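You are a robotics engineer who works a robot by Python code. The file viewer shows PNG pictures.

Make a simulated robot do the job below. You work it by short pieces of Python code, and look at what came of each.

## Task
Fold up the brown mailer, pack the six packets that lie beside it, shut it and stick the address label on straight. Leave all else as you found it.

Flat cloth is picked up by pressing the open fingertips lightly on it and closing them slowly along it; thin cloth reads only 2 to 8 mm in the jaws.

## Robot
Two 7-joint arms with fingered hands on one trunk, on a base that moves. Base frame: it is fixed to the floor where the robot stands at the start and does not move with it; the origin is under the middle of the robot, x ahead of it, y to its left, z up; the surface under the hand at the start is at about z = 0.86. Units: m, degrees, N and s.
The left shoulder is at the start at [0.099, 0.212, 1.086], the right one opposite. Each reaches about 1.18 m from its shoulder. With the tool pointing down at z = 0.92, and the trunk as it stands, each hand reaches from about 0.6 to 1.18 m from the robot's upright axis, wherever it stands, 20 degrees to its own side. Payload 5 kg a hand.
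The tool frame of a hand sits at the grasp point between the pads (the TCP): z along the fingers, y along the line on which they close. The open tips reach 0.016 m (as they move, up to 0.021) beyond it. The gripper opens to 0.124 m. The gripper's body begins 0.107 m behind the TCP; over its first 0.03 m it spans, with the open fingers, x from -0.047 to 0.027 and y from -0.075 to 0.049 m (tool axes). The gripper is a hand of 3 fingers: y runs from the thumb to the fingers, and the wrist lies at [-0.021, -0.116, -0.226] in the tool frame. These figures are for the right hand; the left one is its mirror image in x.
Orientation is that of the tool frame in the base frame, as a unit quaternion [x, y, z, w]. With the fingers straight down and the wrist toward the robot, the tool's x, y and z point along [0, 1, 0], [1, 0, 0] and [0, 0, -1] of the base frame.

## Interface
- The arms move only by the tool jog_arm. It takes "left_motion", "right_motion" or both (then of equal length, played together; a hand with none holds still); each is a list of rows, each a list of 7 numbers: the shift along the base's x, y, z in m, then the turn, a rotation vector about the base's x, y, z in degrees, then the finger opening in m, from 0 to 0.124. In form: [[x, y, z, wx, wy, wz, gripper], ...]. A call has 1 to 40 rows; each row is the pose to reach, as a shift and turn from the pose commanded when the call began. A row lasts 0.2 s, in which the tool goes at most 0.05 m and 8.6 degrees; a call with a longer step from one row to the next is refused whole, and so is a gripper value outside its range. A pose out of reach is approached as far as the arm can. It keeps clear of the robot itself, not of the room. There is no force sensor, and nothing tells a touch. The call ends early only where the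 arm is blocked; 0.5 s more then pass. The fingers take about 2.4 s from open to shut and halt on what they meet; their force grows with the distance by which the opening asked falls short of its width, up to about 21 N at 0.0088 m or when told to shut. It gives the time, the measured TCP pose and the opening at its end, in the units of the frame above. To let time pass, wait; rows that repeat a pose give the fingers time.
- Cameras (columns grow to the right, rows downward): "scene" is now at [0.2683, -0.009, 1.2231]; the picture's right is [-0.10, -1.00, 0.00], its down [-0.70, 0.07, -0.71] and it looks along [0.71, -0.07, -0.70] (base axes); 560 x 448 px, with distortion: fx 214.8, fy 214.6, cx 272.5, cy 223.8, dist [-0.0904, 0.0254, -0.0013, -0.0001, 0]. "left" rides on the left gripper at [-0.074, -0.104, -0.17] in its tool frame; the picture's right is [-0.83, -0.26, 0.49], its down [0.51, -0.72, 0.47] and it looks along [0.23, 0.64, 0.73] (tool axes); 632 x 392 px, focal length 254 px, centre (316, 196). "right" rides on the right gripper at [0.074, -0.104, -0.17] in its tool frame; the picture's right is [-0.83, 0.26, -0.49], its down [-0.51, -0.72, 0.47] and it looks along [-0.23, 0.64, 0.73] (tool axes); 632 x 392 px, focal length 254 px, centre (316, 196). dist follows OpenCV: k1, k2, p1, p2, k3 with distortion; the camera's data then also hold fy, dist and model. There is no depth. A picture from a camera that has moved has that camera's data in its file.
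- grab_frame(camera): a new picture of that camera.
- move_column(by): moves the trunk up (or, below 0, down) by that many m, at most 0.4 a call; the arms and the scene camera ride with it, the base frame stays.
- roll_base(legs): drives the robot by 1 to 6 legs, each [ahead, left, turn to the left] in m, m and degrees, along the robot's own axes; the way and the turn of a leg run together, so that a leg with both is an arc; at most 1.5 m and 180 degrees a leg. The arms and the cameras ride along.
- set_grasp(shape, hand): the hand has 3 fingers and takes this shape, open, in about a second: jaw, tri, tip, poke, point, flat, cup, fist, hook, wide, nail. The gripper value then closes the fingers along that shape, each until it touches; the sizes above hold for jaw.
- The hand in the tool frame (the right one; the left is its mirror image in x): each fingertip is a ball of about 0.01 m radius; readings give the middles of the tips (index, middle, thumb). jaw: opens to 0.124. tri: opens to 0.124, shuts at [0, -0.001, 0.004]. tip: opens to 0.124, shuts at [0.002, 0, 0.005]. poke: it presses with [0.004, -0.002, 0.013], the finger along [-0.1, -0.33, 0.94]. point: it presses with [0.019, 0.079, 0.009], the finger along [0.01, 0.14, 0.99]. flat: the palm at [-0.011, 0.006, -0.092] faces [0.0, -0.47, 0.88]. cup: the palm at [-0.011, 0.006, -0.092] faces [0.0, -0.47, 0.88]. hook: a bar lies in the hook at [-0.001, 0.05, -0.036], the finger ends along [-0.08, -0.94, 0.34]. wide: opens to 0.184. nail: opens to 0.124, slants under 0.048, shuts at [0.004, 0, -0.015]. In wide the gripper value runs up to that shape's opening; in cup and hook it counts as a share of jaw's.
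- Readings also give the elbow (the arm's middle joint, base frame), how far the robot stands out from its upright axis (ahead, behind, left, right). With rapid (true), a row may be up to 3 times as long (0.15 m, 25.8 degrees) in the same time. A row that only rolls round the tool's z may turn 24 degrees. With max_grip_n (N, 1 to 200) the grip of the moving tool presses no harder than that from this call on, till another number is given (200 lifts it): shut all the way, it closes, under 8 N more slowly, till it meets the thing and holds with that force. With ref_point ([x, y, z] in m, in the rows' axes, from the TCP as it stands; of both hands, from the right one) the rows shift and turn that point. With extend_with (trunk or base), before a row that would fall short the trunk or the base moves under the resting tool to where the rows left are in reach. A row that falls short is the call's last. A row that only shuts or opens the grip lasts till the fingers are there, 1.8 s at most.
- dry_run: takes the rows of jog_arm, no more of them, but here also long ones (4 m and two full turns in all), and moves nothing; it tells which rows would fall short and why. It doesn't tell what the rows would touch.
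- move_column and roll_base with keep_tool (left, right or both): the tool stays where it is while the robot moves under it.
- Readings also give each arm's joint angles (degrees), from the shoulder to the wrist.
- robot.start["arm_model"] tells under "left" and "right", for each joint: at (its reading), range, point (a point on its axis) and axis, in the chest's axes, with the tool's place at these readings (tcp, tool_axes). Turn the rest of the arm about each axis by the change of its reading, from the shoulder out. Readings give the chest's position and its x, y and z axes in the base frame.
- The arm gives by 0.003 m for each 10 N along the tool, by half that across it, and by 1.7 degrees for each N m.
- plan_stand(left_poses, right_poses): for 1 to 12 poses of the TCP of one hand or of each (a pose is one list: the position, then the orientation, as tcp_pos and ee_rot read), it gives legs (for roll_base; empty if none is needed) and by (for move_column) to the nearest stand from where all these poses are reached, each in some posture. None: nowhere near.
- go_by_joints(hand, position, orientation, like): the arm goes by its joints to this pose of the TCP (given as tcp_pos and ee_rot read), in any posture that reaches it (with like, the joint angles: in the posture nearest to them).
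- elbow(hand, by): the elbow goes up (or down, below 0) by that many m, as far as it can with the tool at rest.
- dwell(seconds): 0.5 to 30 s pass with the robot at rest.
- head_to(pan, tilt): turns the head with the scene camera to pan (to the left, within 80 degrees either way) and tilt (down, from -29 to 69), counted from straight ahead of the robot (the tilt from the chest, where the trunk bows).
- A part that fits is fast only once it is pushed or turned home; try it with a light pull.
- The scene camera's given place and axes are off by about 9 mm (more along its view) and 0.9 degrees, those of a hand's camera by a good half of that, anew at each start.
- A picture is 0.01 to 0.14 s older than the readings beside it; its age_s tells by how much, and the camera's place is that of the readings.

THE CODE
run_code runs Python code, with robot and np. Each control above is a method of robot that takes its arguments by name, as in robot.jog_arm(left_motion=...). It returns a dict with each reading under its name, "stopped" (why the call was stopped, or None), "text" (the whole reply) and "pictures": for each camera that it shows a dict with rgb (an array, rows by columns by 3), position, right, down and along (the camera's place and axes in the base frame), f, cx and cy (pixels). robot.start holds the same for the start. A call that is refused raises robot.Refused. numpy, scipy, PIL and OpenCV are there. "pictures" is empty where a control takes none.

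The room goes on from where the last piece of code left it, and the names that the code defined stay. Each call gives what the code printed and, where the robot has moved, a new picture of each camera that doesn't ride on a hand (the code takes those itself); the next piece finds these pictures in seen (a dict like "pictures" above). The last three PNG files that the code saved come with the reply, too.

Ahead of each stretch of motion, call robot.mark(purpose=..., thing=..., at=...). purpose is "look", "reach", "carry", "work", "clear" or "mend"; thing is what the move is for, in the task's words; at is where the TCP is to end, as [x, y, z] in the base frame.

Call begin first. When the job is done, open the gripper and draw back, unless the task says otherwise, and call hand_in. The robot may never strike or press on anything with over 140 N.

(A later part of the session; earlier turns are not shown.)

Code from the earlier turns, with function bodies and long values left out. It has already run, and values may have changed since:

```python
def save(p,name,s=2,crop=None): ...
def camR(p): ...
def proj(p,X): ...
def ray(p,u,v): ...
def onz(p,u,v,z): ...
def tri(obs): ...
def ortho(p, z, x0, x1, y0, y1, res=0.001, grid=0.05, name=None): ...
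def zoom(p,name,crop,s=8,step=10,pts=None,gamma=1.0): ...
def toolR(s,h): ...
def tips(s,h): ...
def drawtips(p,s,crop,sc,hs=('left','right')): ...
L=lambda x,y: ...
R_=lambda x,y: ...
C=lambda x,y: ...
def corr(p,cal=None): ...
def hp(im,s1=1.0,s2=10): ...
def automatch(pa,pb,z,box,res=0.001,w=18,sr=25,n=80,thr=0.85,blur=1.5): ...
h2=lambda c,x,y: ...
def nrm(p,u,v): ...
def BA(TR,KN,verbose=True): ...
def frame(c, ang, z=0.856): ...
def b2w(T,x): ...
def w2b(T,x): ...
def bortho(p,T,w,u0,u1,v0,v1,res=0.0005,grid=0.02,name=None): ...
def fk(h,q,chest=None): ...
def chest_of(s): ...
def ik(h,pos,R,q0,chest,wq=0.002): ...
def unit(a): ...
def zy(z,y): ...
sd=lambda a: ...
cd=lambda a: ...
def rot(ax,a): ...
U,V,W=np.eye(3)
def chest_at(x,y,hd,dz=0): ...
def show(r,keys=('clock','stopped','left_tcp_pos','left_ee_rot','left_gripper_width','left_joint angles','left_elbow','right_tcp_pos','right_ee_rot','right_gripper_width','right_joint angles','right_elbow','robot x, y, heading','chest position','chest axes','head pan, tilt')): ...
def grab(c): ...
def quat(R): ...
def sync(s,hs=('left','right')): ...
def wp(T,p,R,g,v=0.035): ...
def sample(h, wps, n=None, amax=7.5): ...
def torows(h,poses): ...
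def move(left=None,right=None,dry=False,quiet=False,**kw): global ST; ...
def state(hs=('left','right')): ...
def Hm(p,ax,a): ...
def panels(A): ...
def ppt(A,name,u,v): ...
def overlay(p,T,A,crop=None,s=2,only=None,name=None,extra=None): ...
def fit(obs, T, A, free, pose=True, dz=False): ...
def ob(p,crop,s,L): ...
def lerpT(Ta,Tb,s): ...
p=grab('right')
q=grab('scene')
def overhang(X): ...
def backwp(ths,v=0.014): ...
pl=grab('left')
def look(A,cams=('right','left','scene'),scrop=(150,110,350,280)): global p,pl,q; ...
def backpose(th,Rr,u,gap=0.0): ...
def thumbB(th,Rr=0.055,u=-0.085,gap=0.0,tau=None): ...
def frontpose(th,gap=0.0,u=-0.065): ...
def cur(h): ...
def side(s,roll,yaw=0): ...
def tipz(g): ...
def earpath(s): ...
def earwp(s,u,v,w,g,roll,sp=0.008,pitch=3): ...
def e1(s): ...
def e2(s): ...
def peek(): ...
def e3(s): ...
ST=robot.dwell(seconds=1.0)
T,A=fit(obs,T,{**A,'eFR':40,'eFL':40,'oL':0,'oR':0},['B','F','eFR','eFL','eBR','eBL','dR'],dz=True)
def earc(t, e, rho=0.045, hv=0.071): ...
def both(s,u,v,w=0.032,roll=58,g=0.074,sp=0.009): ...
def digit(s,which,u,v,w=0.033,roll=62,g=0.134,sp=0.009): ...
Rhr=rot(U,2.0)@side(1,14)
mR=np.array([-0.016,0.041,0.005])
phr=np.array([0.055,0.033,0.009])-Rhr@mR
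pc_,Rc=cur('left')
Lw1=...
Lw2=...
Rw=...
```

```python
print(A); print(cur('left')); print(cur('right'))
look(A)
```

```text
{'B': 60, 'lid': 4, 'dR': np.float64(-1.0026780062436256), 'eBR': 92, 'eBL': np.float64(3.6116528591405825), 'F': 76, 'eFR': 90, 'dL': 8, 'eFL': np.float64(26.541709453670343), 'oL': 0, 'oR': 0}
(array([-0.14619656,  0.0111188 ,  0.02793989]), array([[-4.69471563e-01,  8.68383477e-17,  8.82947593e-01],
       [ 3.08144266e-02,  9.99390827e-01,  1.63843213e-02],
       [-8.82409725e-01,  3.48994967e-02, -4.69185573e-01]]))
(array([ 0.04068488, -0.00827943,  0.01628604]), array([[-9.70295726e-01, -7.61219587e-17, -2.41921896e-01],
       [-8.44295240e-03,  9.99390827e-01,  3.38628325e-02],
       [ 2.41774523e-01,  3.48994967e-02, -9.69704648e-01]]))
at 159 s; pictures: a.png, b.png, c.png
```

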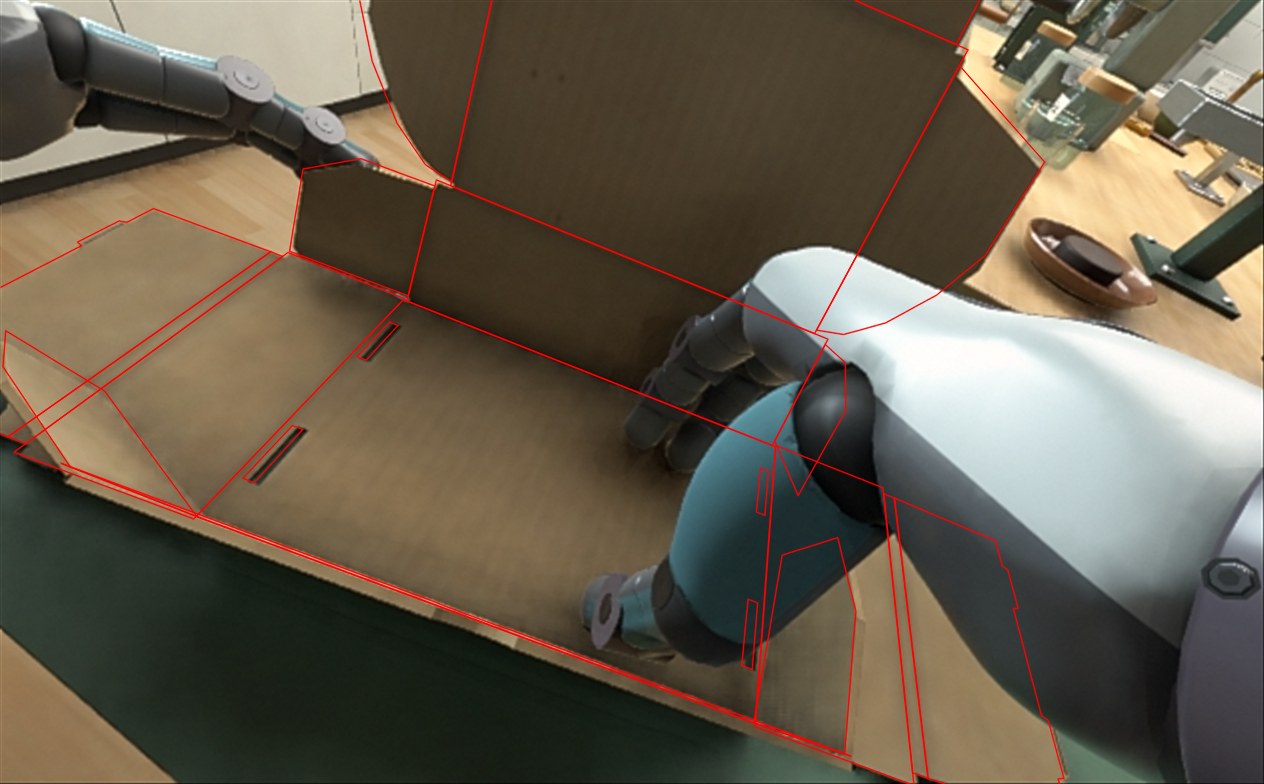

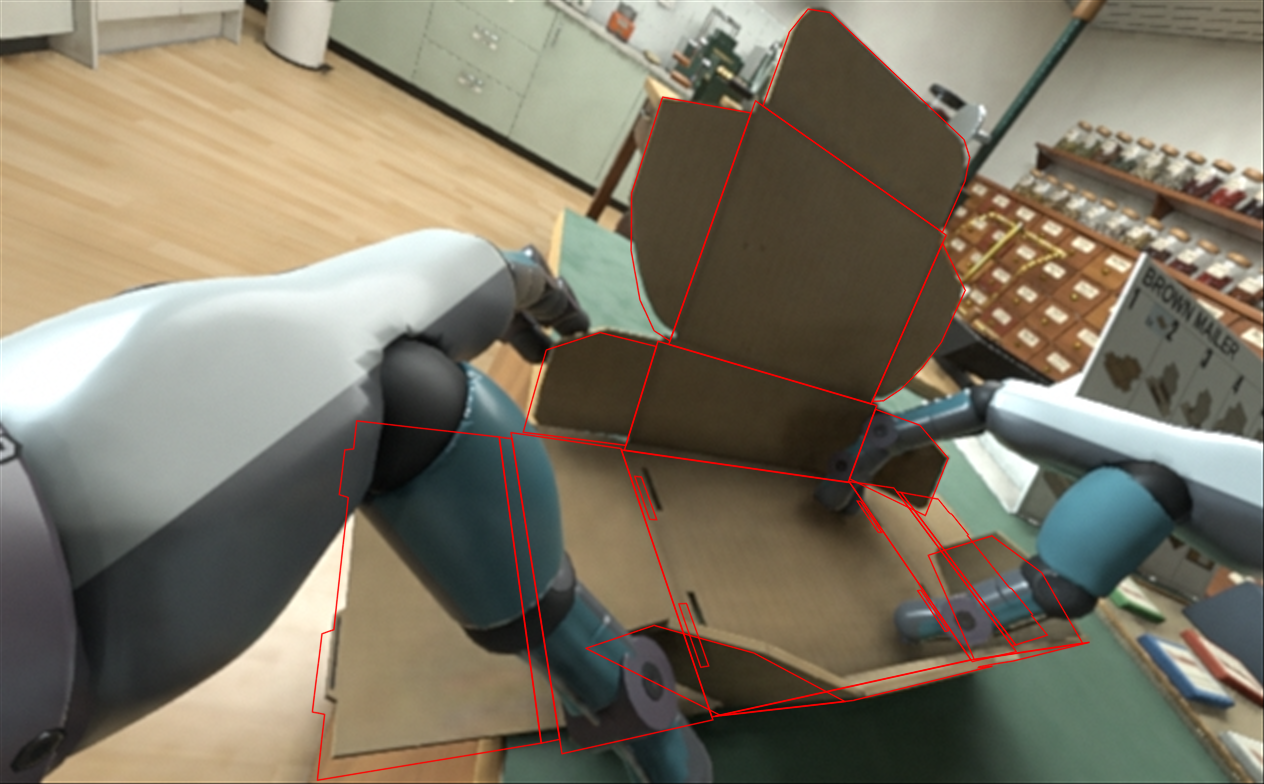

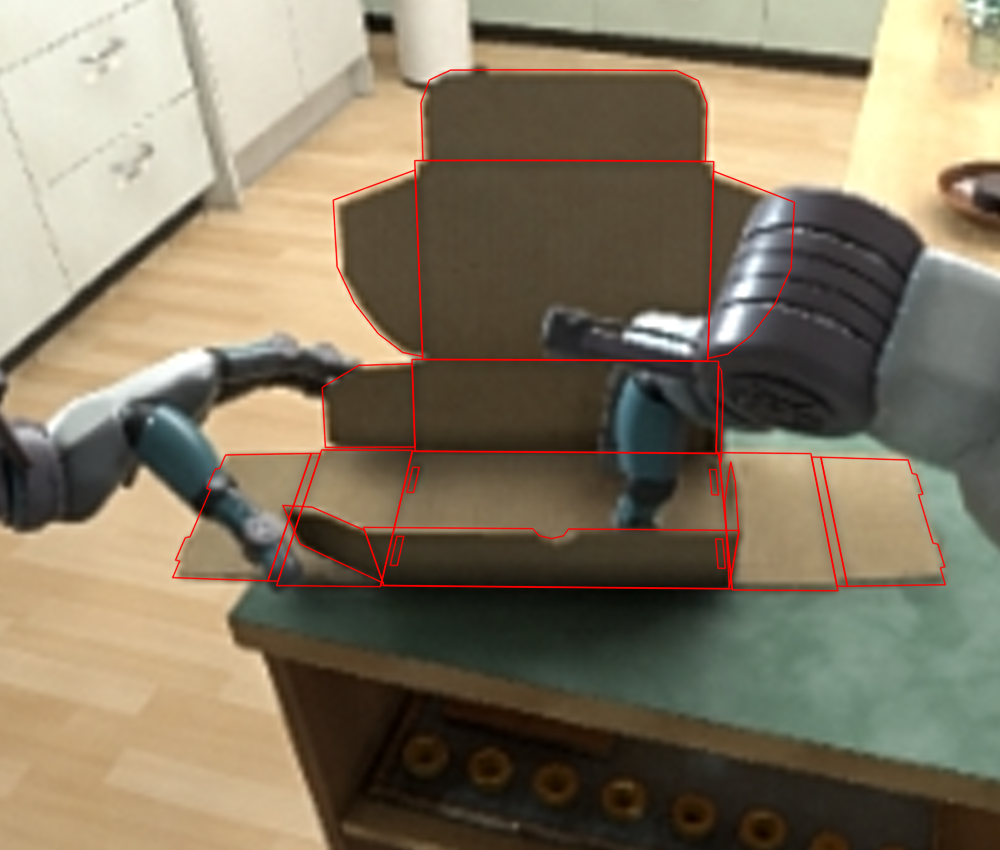

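```python
L=[digit(-1,'f',0.157,0.075,g=0.17)]+[digit(-1,'f',*earc(1,e,0.047,0.078),g=0.17) for e in (25,45,65,85,105,122)]
robot.mark(purpose='work',thing='mailer: fold the back left ear in',at=L[-1][0].tolist())
move(left=L)
look({**A,'eBL':122,'B':75})
```

```text
left t 161.7 tcp(box) [-78.6 -62.1  29.9] err [-0.4  0.2  2. ] [ 0.2 -0.1  0. ] w 0.1702 q [49.7, 30.3, -16.5, 111.3, 70.0, -54.5, 40.4] elb [0.0523, 0.5598, 0.7933]
   tips(box) [[-85.4, 30.0, 47.3], [-95.6, 31.6, 23.9], [-89.7, -158.7, 31.7]] tool [[-0.0091, 0.0927, -0.0124], [0.0164, 0.0934, -0.0105], [0.0004, -0.0965, -0.0125]]
at 162 s; pictures: scene, a.png, b.png, c.png
```

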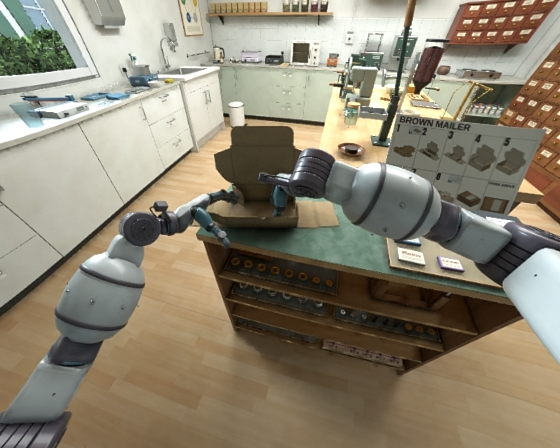

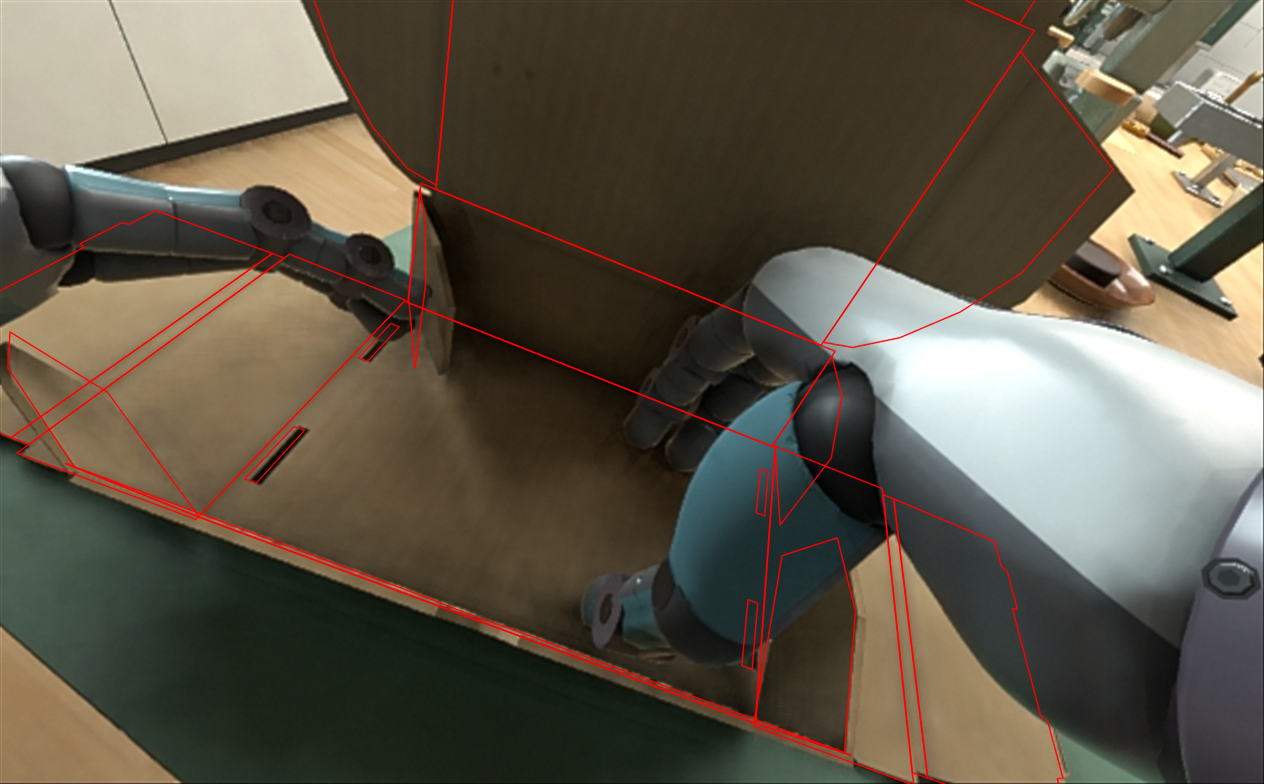

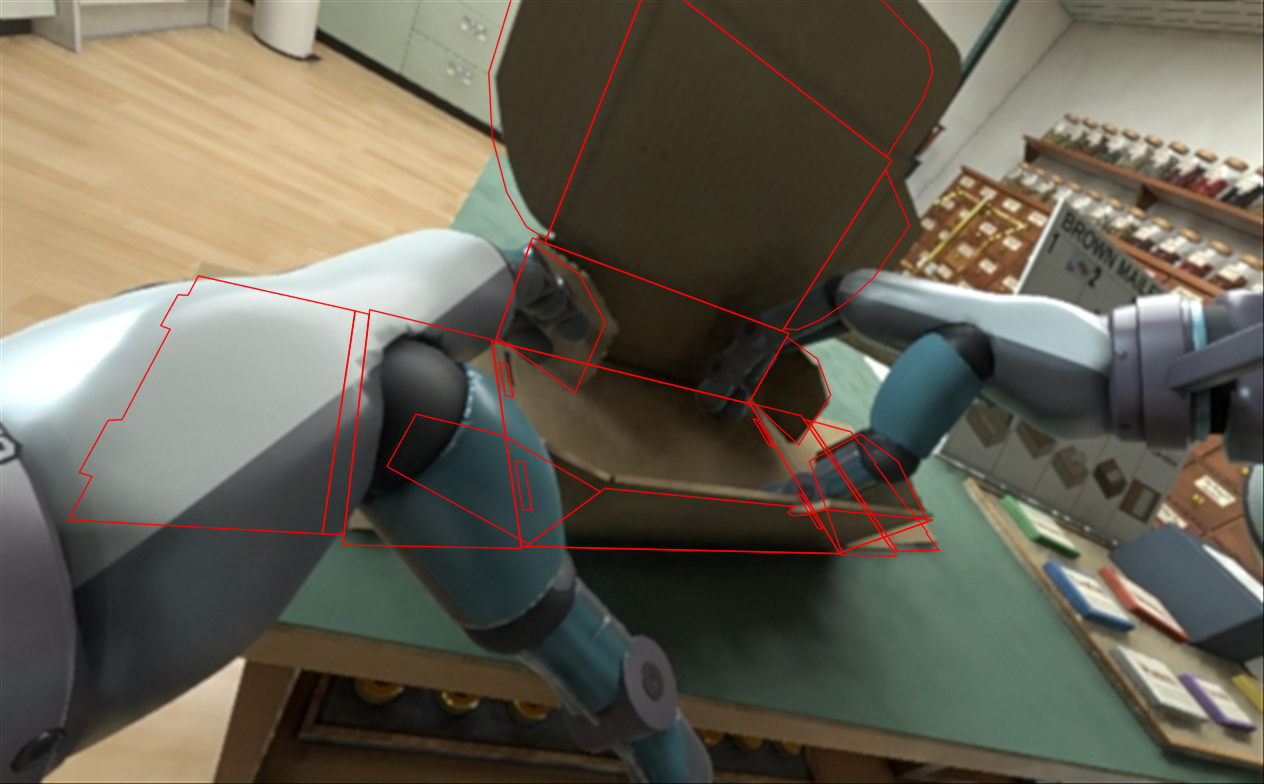

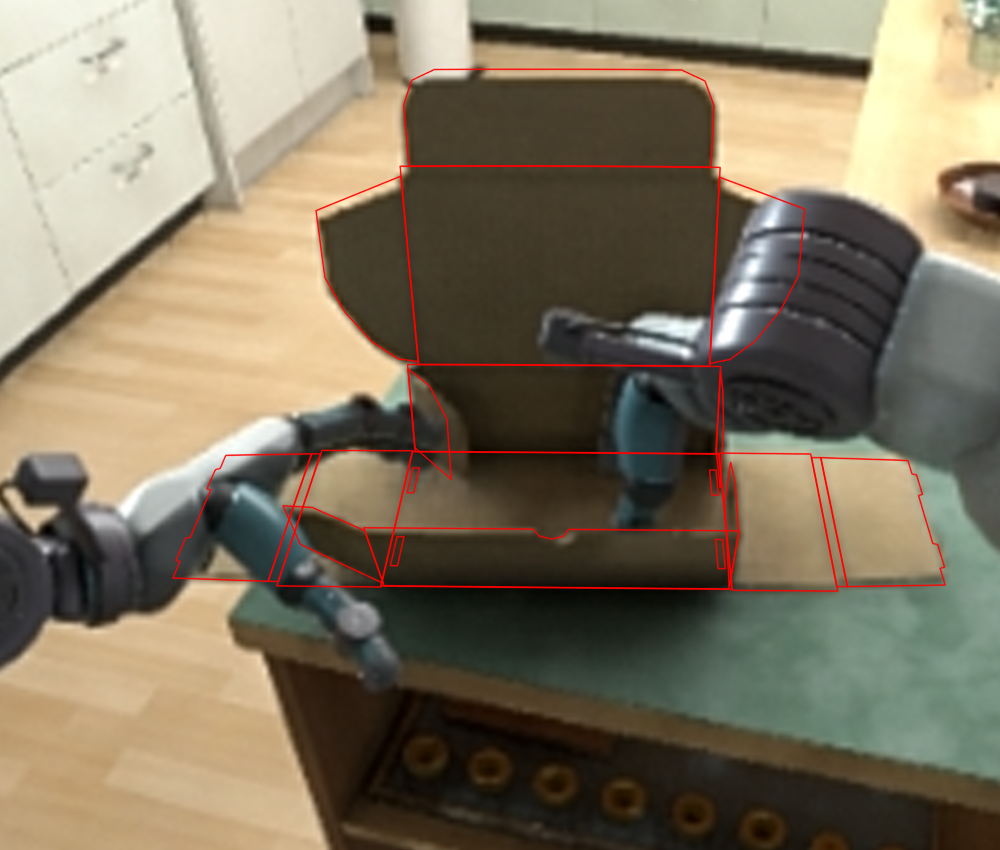

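```python
L=[digit(-1,'f',0.135,0.030,g=0.17,sp=0.018),both(-1,0.165,-0.03,g=0.12,roll=60,sp=0.009),both(-1,0.166,-0.018,sp=0.004)]
robot.mark(purpose='reach',thing='mailer: both left ears',at=L[-1][0].tolist())
move(left=L)
look({**A,'eBL':75,'B':72})
```

```text
left t 165.0 tcp(box) [-169.5  -19.3   35.3] err [-0.1 -1.2  1.2] [ 0.2  0.  -0.2] w 0.0771 q [55.1, 34.8, -14.1, 102.1, 78.3, -58.3, 31.5] elb [0.0648, 0.5937, 0.8323]
   tips(box) [[-161.4, 27.3, 41.5], [-173.0, 28.7, 21.3], [-166.5, -69.4, 31.7]] tool [[-0.008, 0.0468, 0.0044], [0.0153, 0.0474, 0.0053], [-0.0002, -0.0502, 0.0036]]
at 165 s; pictures: scene, a.png, b.png, c.png
```

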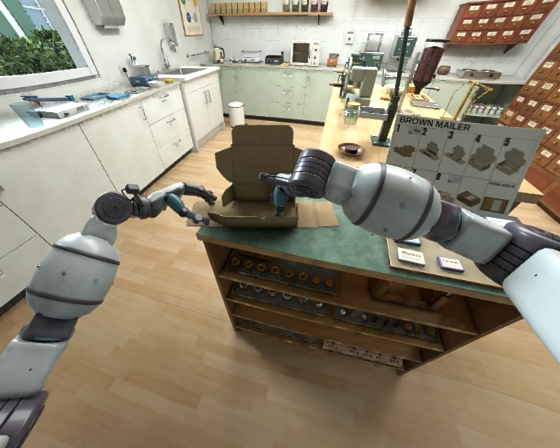

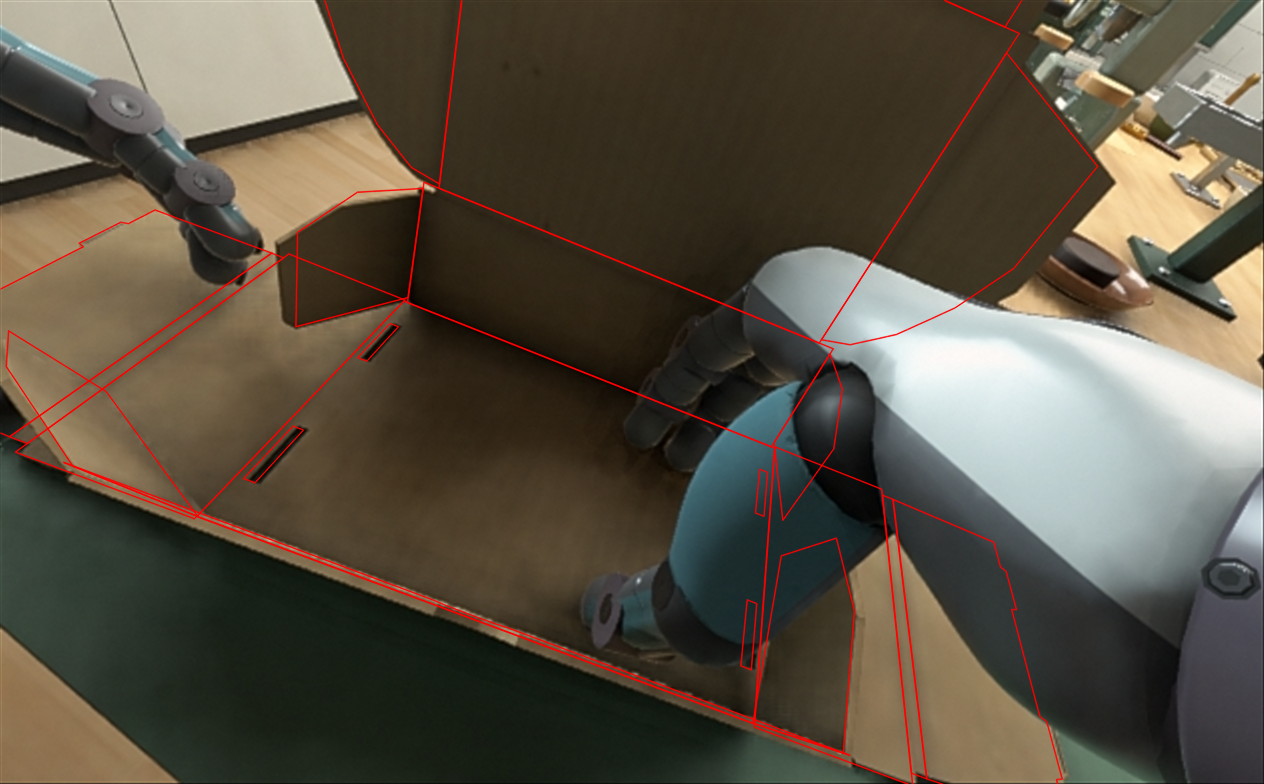

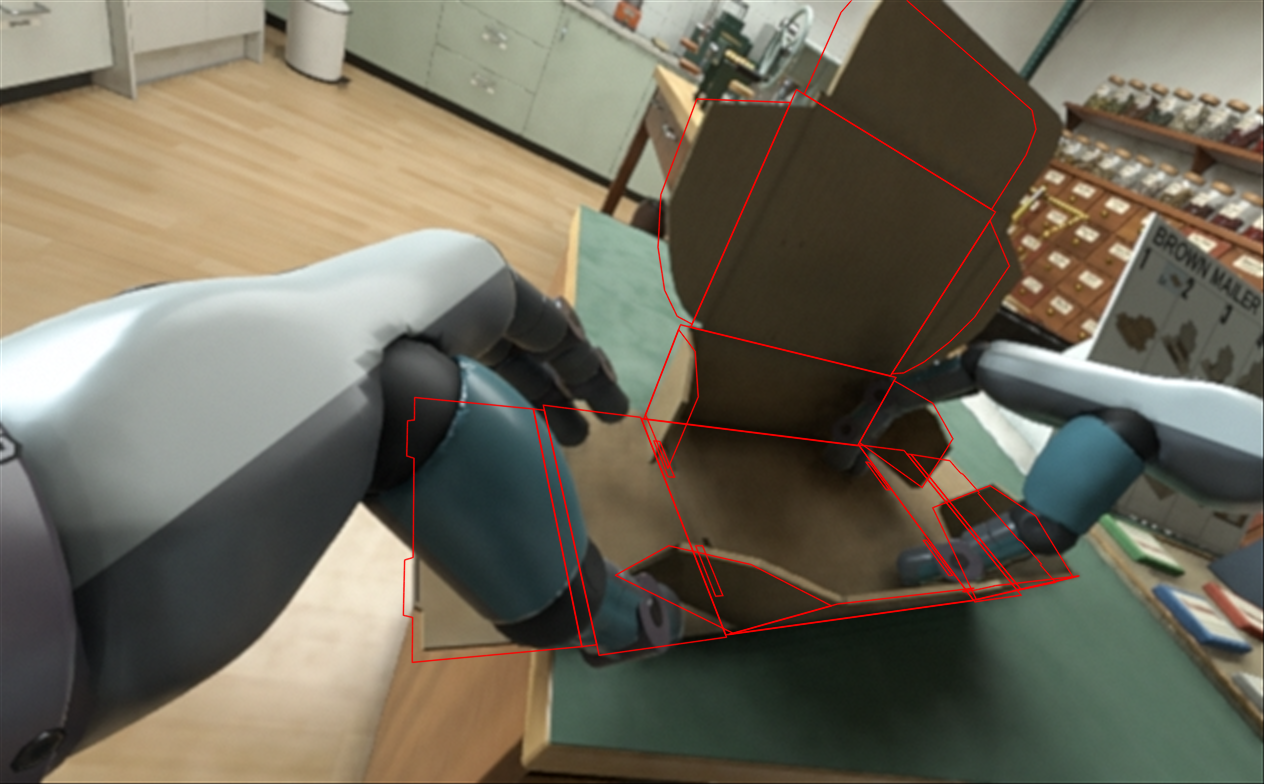

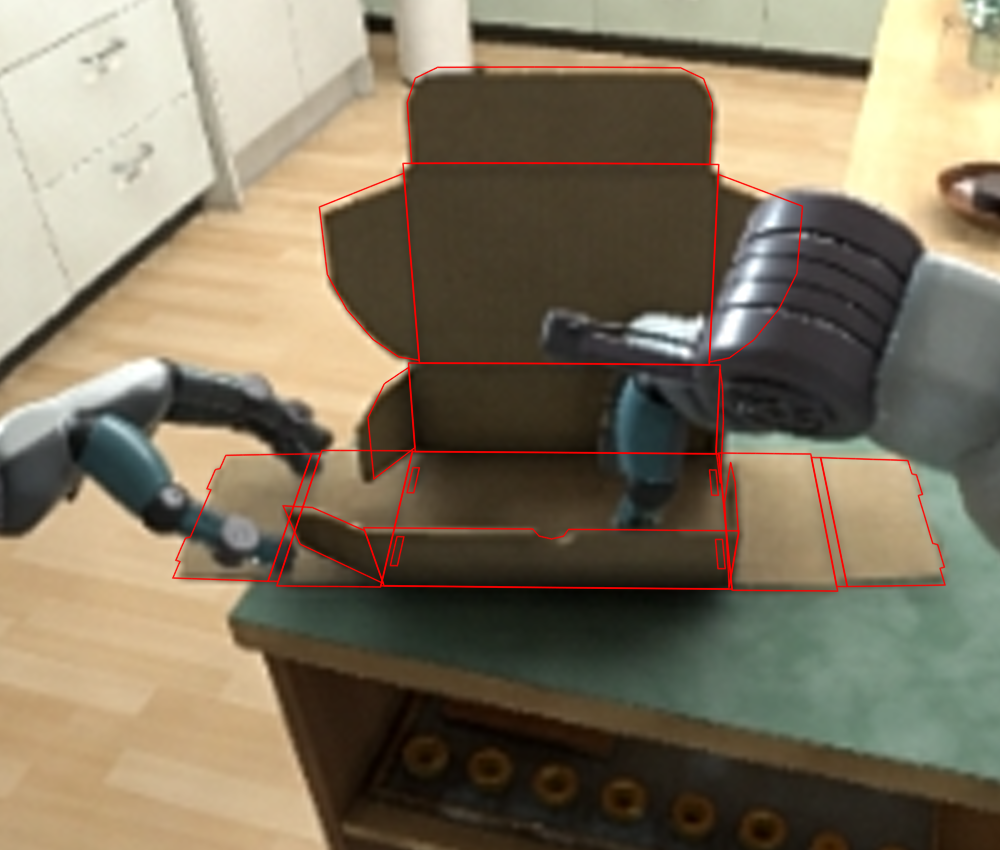

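```python
L=[both(-1,0.152,0.003),both(-1,0.135,0.008),both(-1,0.11,0.004,roll=56),both(-1,0.085,0.003,roll=54),both(-1,0.066,0.0,roll=53,sp=0.006)]
robot.mark(purpose='work',thing='mailer: fold both left ears in',at=L[-1][0].tolist())
move(left=L)
look({**A,'eBL':155,'eFL':155,'B':65})
```

```text
left t 168.4 tcp(box) [-70.   -2.2  34.3] err [-0.8 -2.1 -0.1] [ 0.3  0.1 -0.1] w 0.0728 q [60.2, 28.9, -22.6, 104.9, 62.7, -59.2, 42.1] elb [0.1212, 0.5682, 0.8257]
   tips(box) [[-61.2, 44.0, 39.7], [-75.6, 44.4, 21.4], [-66.8, -49.7, 31.0]] tool [[-0.0081, 0.0464, 0.0048], [0.0152, 0.046, 0.0044], [-0.0008, -0.0476, 0.0034]]
at 168 s; pictures: scene, a.png, b.png, c.png
```

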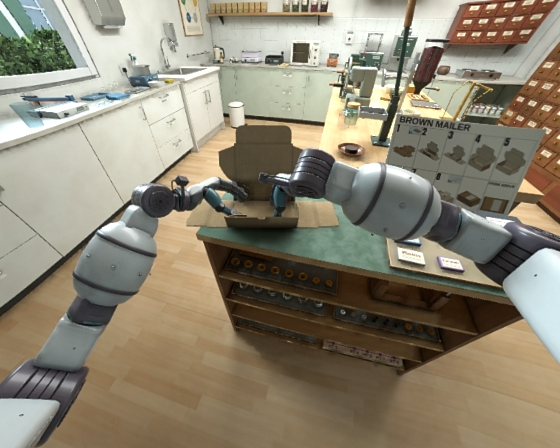

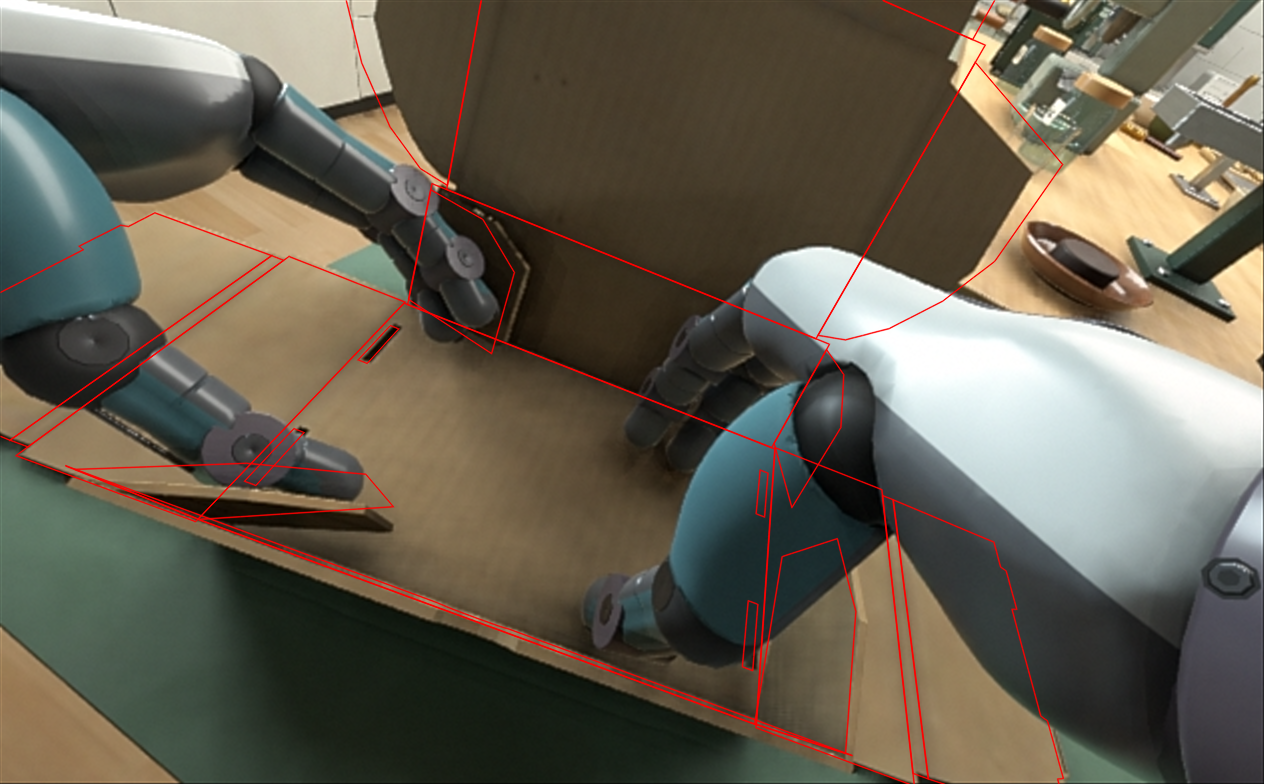

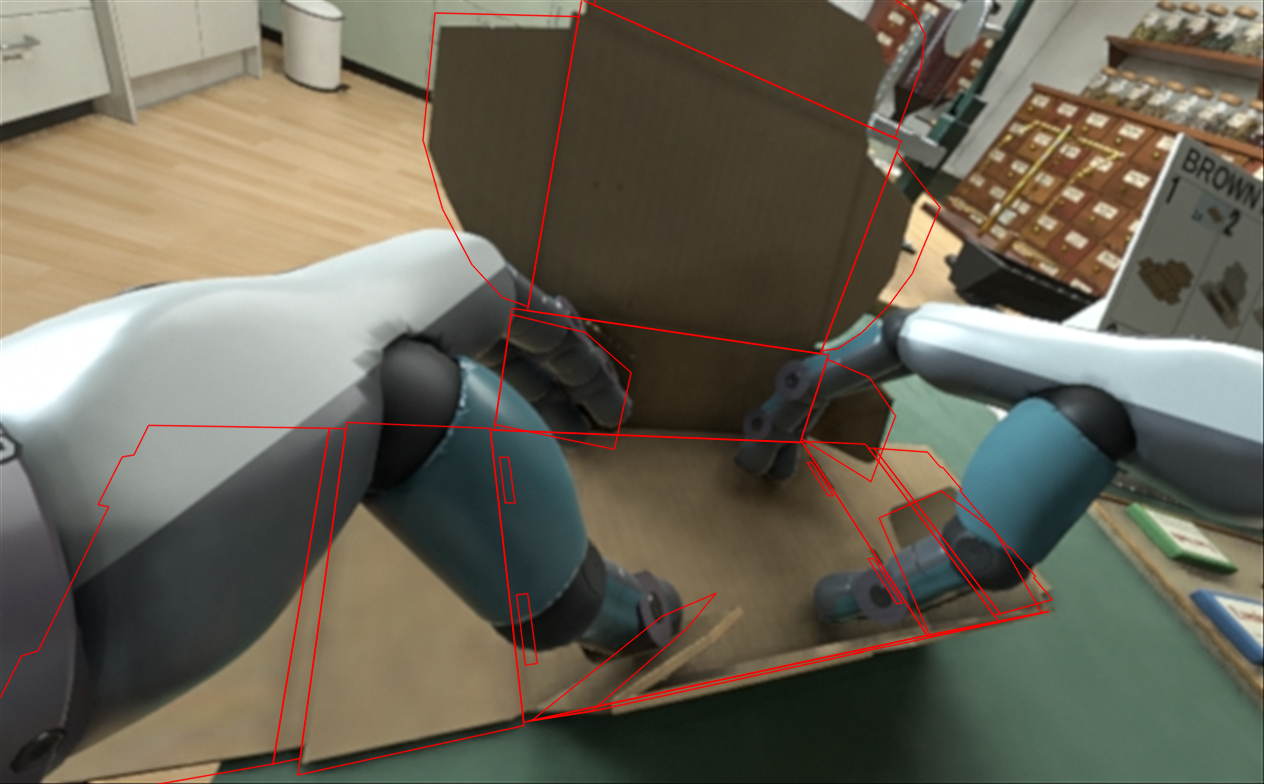

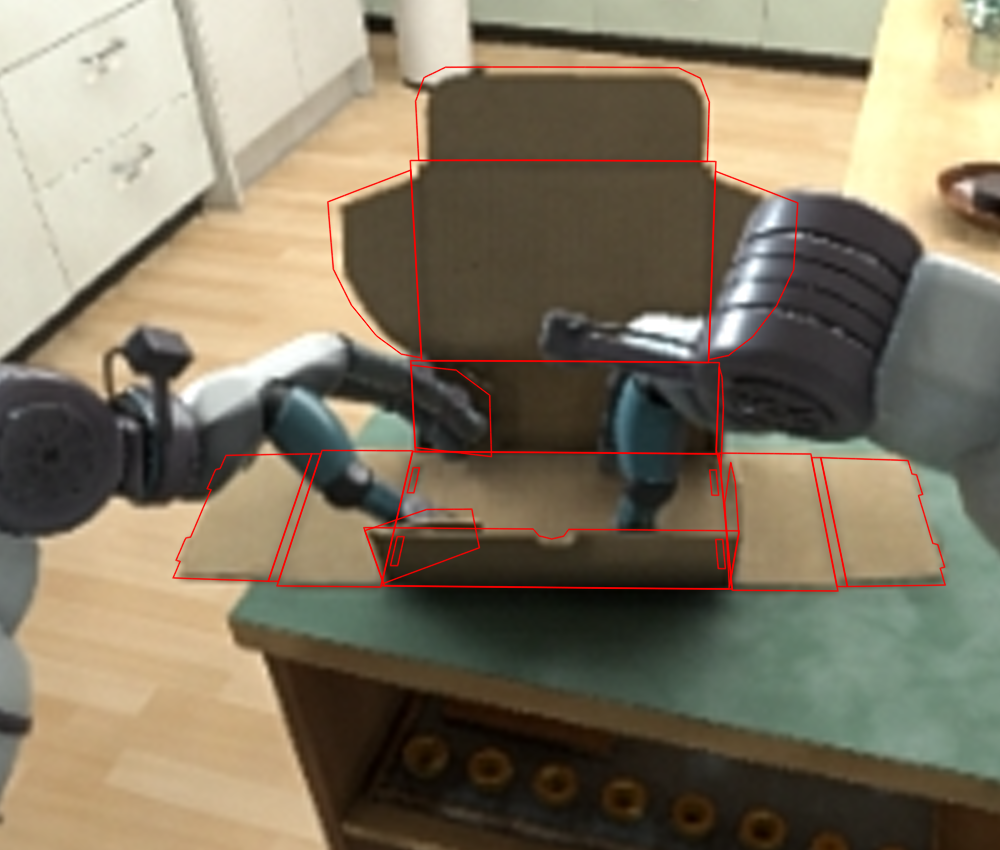

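```python
def Rw(s,al,be):
    # hand for a side wall; s=-1 left hand, al = pitch down about v, be = lean of the fingers toward +v
    h=-s*U;z=cd(al)*h-sd(al)*W;y=sd(al)*h+cd(al)*W
    return zy(cd(be)*z+sd(be)*V,y)
def wingpose(s,u,w,al,be,g,v=0.0,sp=0.012):
    R=Rw(s,al,be);f=np.array([s*-0.004,g/2+0.010,tipz(g)+0.001])
    return wp(T,np.array([s*u,v,w])-R@f,R,g,sp)
def iks(h,L,q0=None):
    q=np.array(ST[h+'_joint angles'] if q0 is None else q0,float);ch=chest_of(ST)
    for w in L:
        q,ep,ea=ik(h,w[0],w[1],q,ch);pts=fk(h,q,ch)[2]
        print(q.round(),round(ep*1000,1),round(ea,1),'elb',pts[3].round(2),'wrist(box)',(w2b(T,pts[6])*1000).round())
for be in (0,25,45):
    print(be)
    iks('left',[wingpose(-1,u,w,al,be,0.06) for u,w,al in [(0.232,-0.014,10),(0.205,0.05,15),(0.15,0.105,30),(0.09,0.12,45),(0.055,0.085,60),(0.06,0.045,75),(0.088,0.025,90)]])
```

```text
0
[  78.   22.  -27.   28.  149. -110. -101.] 0.2 0.0 elb [0.25 0.55 0.9 ] wrist(box) [-438.   17. -102.]
[ 73.  27. -27.  50. 149. -97. -92.] 0.0 0.0 elb [0.2  0.58 0.88] wrist(box) [-418.   17.  -20.]
[ 76.  33. -31.  67. 140. -84. -82.] 0.0 0.0 elb [0.18 0.61 0.91] wrist(box) [-373.   17.   92.]
[ 81.  34. -37.  77. 129. -77. -73.] 0.0 0.0 elb [0.2  0.63 0.94] wrist(box) [-309.   17.  166.]
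[ 86.  35. -45.  81. 117. -75. -65.] 0.0 0.0 elb [0.22 0.63 0.97] wrist(box) [-255.   17.  186.]
[ 91.  35. -52.  83. 107. -77. -60.] 0.0 0.0 elb [0.23 0.64 0.99] wrist(box) [-227.   17.  194.]
[ 96.  35. -58.  84.  98. -82. -54.] 0.0 0.0 elb [0.24 0.64 1.02] wrist(box) [-211.   17.  212.]
25
[ 70.  42. -56.  61.   8.  76.  52.] 0.0 0.0 elb [0.11 0.65 0.9 ] wrist(box) [-428.  -63. -104.]
[ 72.  48. -56.  74.   6.  65.  54.] 0.0 0.0 elb [0.09 0.68 0.94] wrist(box) [-408.  -63.  -23.]
[ 82.  54. -62.  87.  -5.  49.  61.] 0.0 0.0 elb [0.09 0.71 1.  ] wrist(box) [-365.  -63.   87.]
[ 95.  55. -73.  96. -19.  37.  74.] 0.0 0.0 elb [0.11 0.72 1.06] wrist(box) [-302.  -63.  158.]
[109.  53. -89.  99. -35.  30.  87.] 0.0 0.0 elb [0.15 0.72 1.11] wrist(box) [-250.  -63.  177.]
[ 122.   50. -104.  101.  -51.   28.  101.] 0.0 0.0 elb [0.18 0.72 1.18] wrist(box) [-224.  -63.  184.]
[ 133.   46. -116.  102.  -66.   30.  116.] 0.0 0.0 elb [0.2  0.7  1.24] wrist(box) [-211.  -63.  202.]
45
[ 57.  44. -44.  76.  15.  58.  34.] 0.0 0.0 elb [0.04 0.64 0.87] wrist(box) [-396. -120. -110.]
[ 59.  49. -44.  87.  14.  47.  34.] 0.0 0.0 elb [0.02 0.67 0.9 ] wrist(box) [-376. -120.  -31.]
[ 68.  55. -51.  99.   6.  31.  37.] 0.0 0.0 elb [0.03 0.7  0.96] wrist(box) [-337. -120.   71.]
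[ 86.  58. -68. 107.  -5.  17.  45.] 0.0 0.0 elb [0.07 0.73 1.03] wrist(box) [-279. -120.  135.]
[108.  57. -93. 110. -11.   7.  49.] 0.0 0.0 elb [0.12 0.73 1.11] wrist(box) [-234. -120.  149.]
[ 129.   52. -119.  111.  -10.   -0.   49.] 0.0 0.0 elb [0.16 0.72 1.21] wrist(box) [-216. -120.  153.]
[ 144.   45. -136.  112.   23.   -5.   18.] 0.0 0.0 elb [0.19 0.69 1.3 ] wrist(box) [-211. -120.  170.]
at 168 s; pictures: none, as the robot has not moved
```

```python
L1=[both(-1,0.10,0.0,roll=55,sp=0.012),both(-1,0.135,0.0,roll=60,sp=0.012),digit(-1,'f',0.15,0.085,roll=64,g=0.13,sp=0.015),digit(-1,'f',0.128,0.110,roll=66,g=0.17,sp=0.012),digit(-1,'f',0.098,0.106,roll=66,g=0.17,sp=0.012)]
L2=[digit(-1,'f',0.090,0.0775,roll=66,g=0.17,sp=0.007)]
move(left=L1+L2,dry=True)
robot.mark(purpose='reach',thing='mailer: back wall',at=L1[-1][0].tolist())
move(left=L1,quiet=True)
robot.mark(purpose='work',thing='mailer: stand the back wall up',at=L2[-1][0].tolist())
move(left=L2)
look({**A,'eBL':90,'eFL':90,'B':92})
```

```text
22 rows: every row is in reach
left fingertips at the last pose, as now bent (base frame): [[0.703, 0.341, 0.895], [0.702, 0.351, 0.874], [0.61, 0.327, 0.886]]
left t 174.4 tcp(box) [-80.4 -16.5  30.2] err [-2.3  0.9  1.4] [0.6 0.1 0.9] w 0.1718 q [53.3, 27.5, -16.9, 103.9, 73.8, -52.3, 36.4] elb [0.0816, 0.5476, 0.7949]
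   tips(box) [[-89.7, 76.0, 47.2], [-98.8, 78.9, 24.2], [-91.3, -113.2, 31.3]] tool [[-0.0084, 0.0933, -0.0123], [0.0163, 0.0953, -0.0111], [0.0, -0.0963, -0.0136]]
at 175 s; pictures: scene, a.png, b.png, c.png
```

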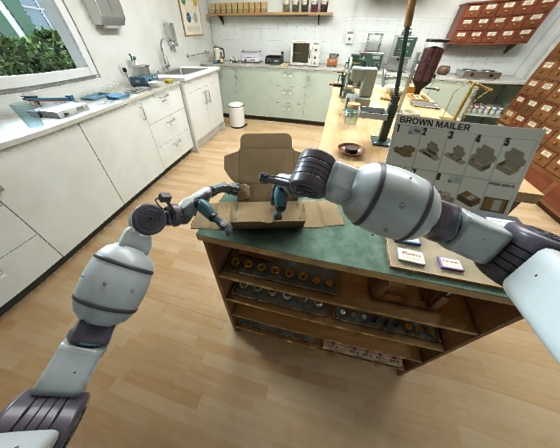

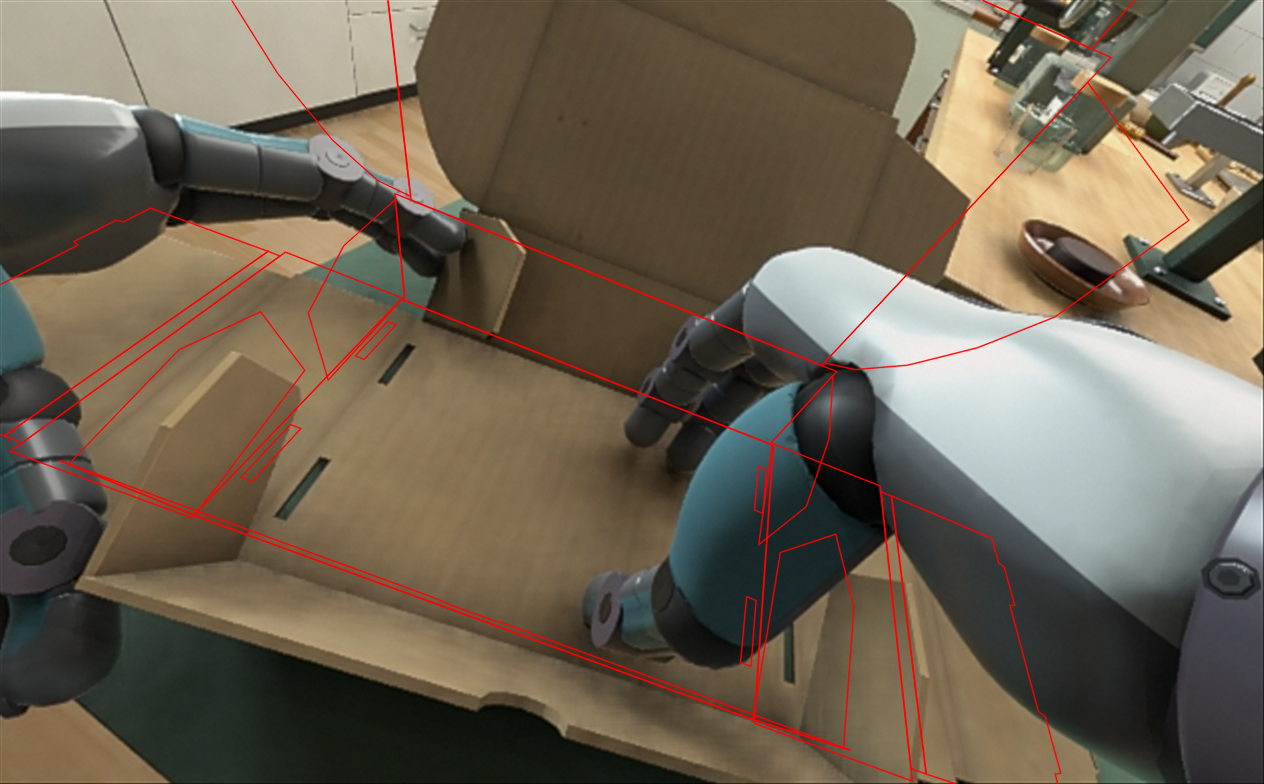

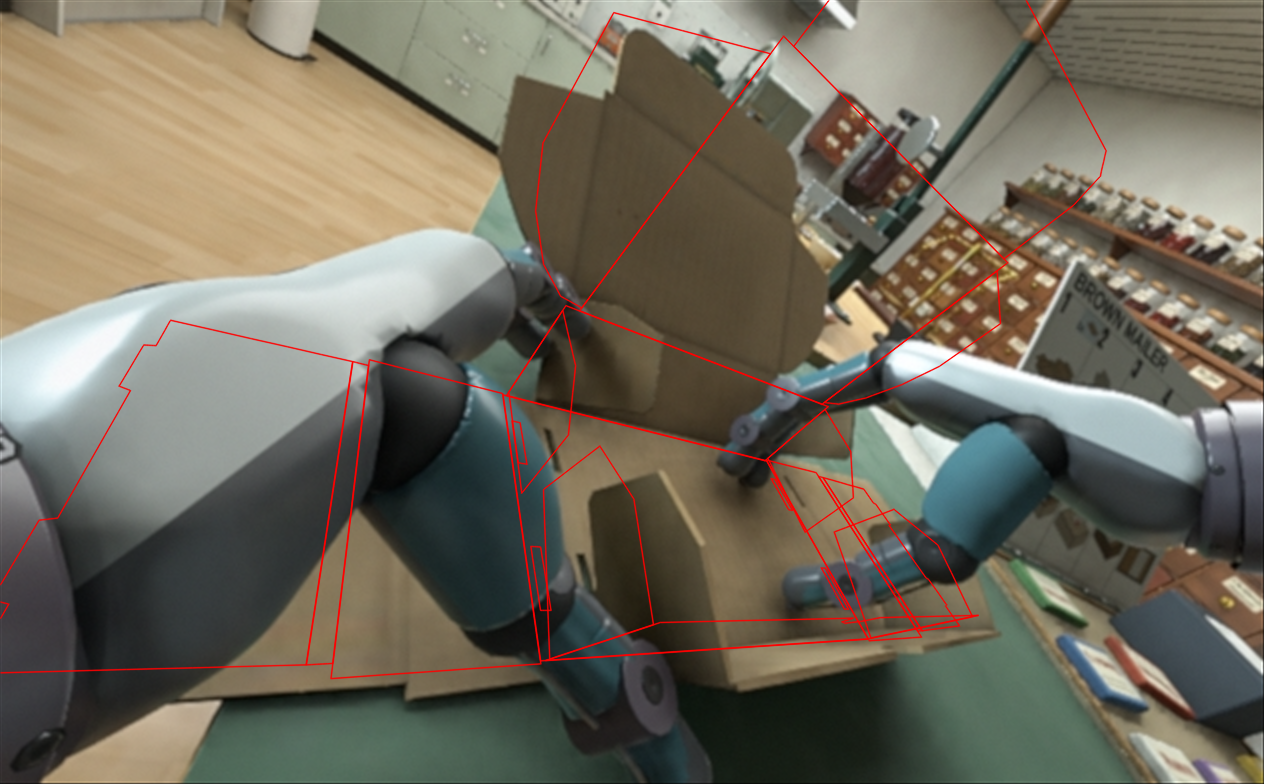

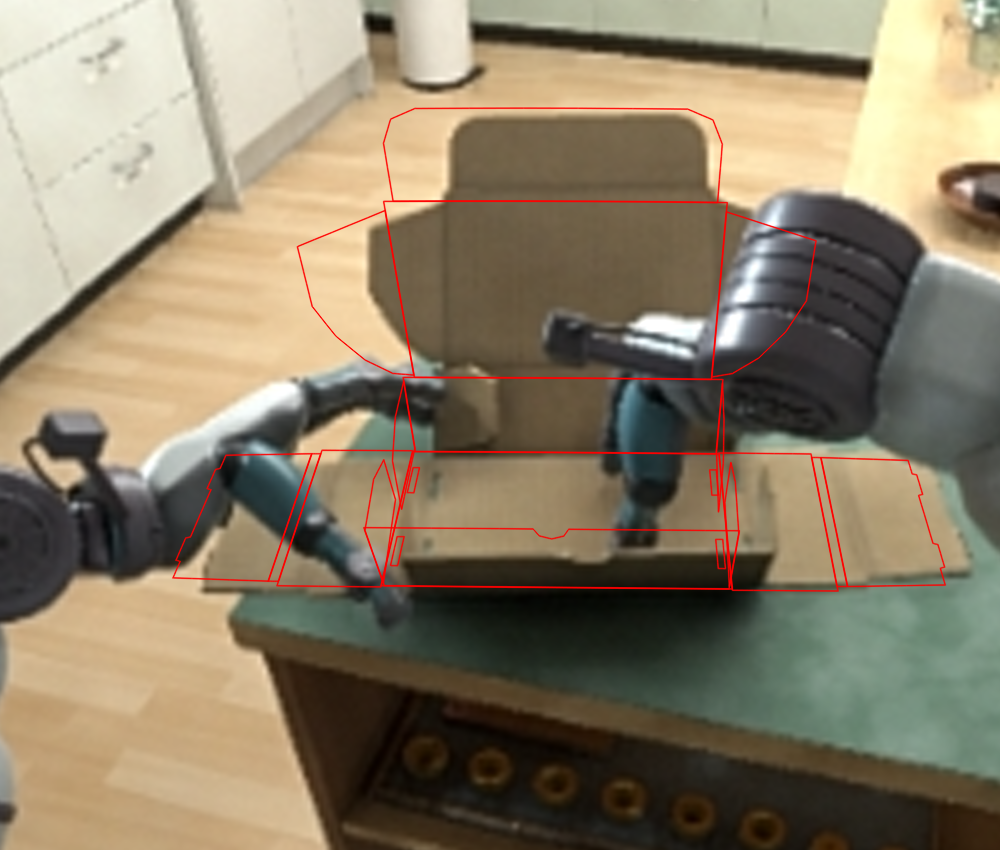

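```python
obs=ob(p,(0,0),2,[(411,345,'base',-102.75,49),(383,384,'base',-102.75,22),(324,459,'base',-102.75,-22),(282,519,'base',-102.75,-49),(789,683,'base',102.75,-49),
 (80,582,'F',-106,-131),(566,733,'F',10,-131),(480,705,'F',-10,-131),(968,203,'dR',153,237),(896,120,'lid',98.5,256),(523,250,'eBL',-169,112),(494,335,'eBL',-169,70),(238,353,'eFL',-169,-112),(300,389,'eFL',-169,-70),(163,427,'eFL',-143,-127),(463,209,'B',-106,131)])
obs+=ob(q,(150,110),5,[(203,590,'iL',-241,-62),(970,574,'iR',241,-62),(371,229,'dL',-153,237),(371,290,'dL',-153,194),(775,552,'F',106,-131),(765,586,'base',108,-67)])
obs+=ob(pl,(0,0),2,[(516,77,'dL',-153,237),(500,152,'dL',-153,194),(408,700,'oL',-173,-68),(737,688,'F',-106,-131),(1000,632,'F',106,-131)])
T2,A2=fit(obs,T,{**A,'B':40,'F':60,'eBL':120,'eFL':100},['B','F','lid','eBL','eFL','dL','dR'])
```

```text
pose [689.7 248.1  14.4 859.5] {'B': 40.7, 'F': 64.4, 'lid': 2.9, 'eBL': 136.5, 'eFL': 83.9, 'dL': 4.9, 'dR': -4.8} res [0.5, 0.4, 0.2, -0.1, 0.9, 0.4, -0.3, -0.2, 1.6, -0.9, -3.6, -0.6, -0.8, -2.4, 2.3, -0.3, -0.4, -2.8, 0.7, 3.0, 1.0, -1.0, -0.6, 0.7, 0.1, -1.0, 1.4, -0.6, -0.9, -0.5, 1.0, -1.0, -0.9, 1.0, 1.1, 0.8, -0.9, -1.2, -0.9, -1.5, 0.9, -0.2, 0.2, 0.5, -0.1, 0.0, -0.1, 0.3, 1.0, 8.7, 0.1, 8.7, 2.4, 4.5]
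at 175 s; pictures: none, as the robot has not moved
```

```python
Told=T.copy();T=T2;A={**A2,'eBL':92,'eFL':86}
def ontool(pic,px,py,P,R,x):
    c=corr(pic);o=np.array(c['position']);d=ray(c,px,py)
    d=d[1] if isinstance(d,tuple) else d
    ol=R.T@(o-P);dl=R.T@d;t=(x-ol[0])/dl[0];return ((ol+t*dl)*1000).round(1)
P1=np.array(ST['left_tcp_pos']);R1=toolR(ST,'left')
for n,(x,y),xx in (('mcp',(160,150),-0.012),('pip',(337,157),-0.018),('dip',(410,190),-0.017),('tip',(445,235),-0.009),('thIP',(38,545),-0.01)): print(n,ontool(p,x/2,y/2,P1,R1,xx))
P0=b2w(Told,np.array([-70,-2.2,34.3])/1000);R0=Told[:3,:3]@rot(U,2)@side(-1,53)
for n,(x,y),xx in (('mcp',(258,92),-0.012),('pip',(412,187),-0.018),('dip',(463,257),-0.017),('tip',(478,305),-0.009),('thIP',(250,448),-0.01),('thMCP',(95,341),-0.014),('thtip',(338,475),0),('palmtop',(215,50),-0.012),('thbase',(60,200),-0.01)): print(n,ontool(p,x/2,y/2,P0,R0,xx))
state()
```

```text
mcp [-12.   36.1 -93.1]
pip [-18.   79.3 -58.4]
dip [-17.   91.8 -31.5]
tip [-9.  90.6 -9.4]
thIP [-10.  -80.3 -30.9]
mcp [-12.   43.4 -94. ]
pip [-18.   60.8 -42.4]
dip [-17.   55.2  -9.9]
tip [-9.  48.8  9.5]
thIP [-10.  -55.8 -19. ]
thMCP [-14.  -55.1 -61.6]
thtip [  0.  -44.8   8. ]
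palmtop [ -12.    43.1 -108.9]
thbase [-10.  -29.2 -91.3]
left t 174.4 tcp(box) [-99.2  -7.7  30.2] err [-2.3  1.   1.4] [0.6 0.1 0.9] w 0.1718 q [53.3, 27.5, -16.9, 103.9, 73.8, -52.3, 36.4] elb [0.0816, 0.5476, 0.7949]
   tips(box) [[-104.4, 85.1, 47.2], [-113.3, 88.5, 24.2], [-114.2, -103.7, 31.3]] tool [[-0.0084, 0.0933, -0.0123], [0.0163, 0.0953, -0.0111], [0.0, -0.0963, -0.0136]]
right t 174.4 tcp(box) [24.4 -4.2 22.7] err [2.2 0.6 6.4] [ 0.4 -0.1 -0.2] w 0.059 q [92.6, 43.2, -66.5, 115.2, 38.5, -76.9, 77.1] elb [0.503, -0.3052, 1.0127]
   tips(box) [[16.8, 36.1, 22.1], [40.8, 32.5, 15.8], [21.2, -43.2, 18.1]] tool [[0.0087, 0.0398, 0.0045], [-0.0162, 0.0371, 0.0047], [0.0006, -0.0393, 0.0032]]
at 175 s; pictures: none, as the robot has not moved
```

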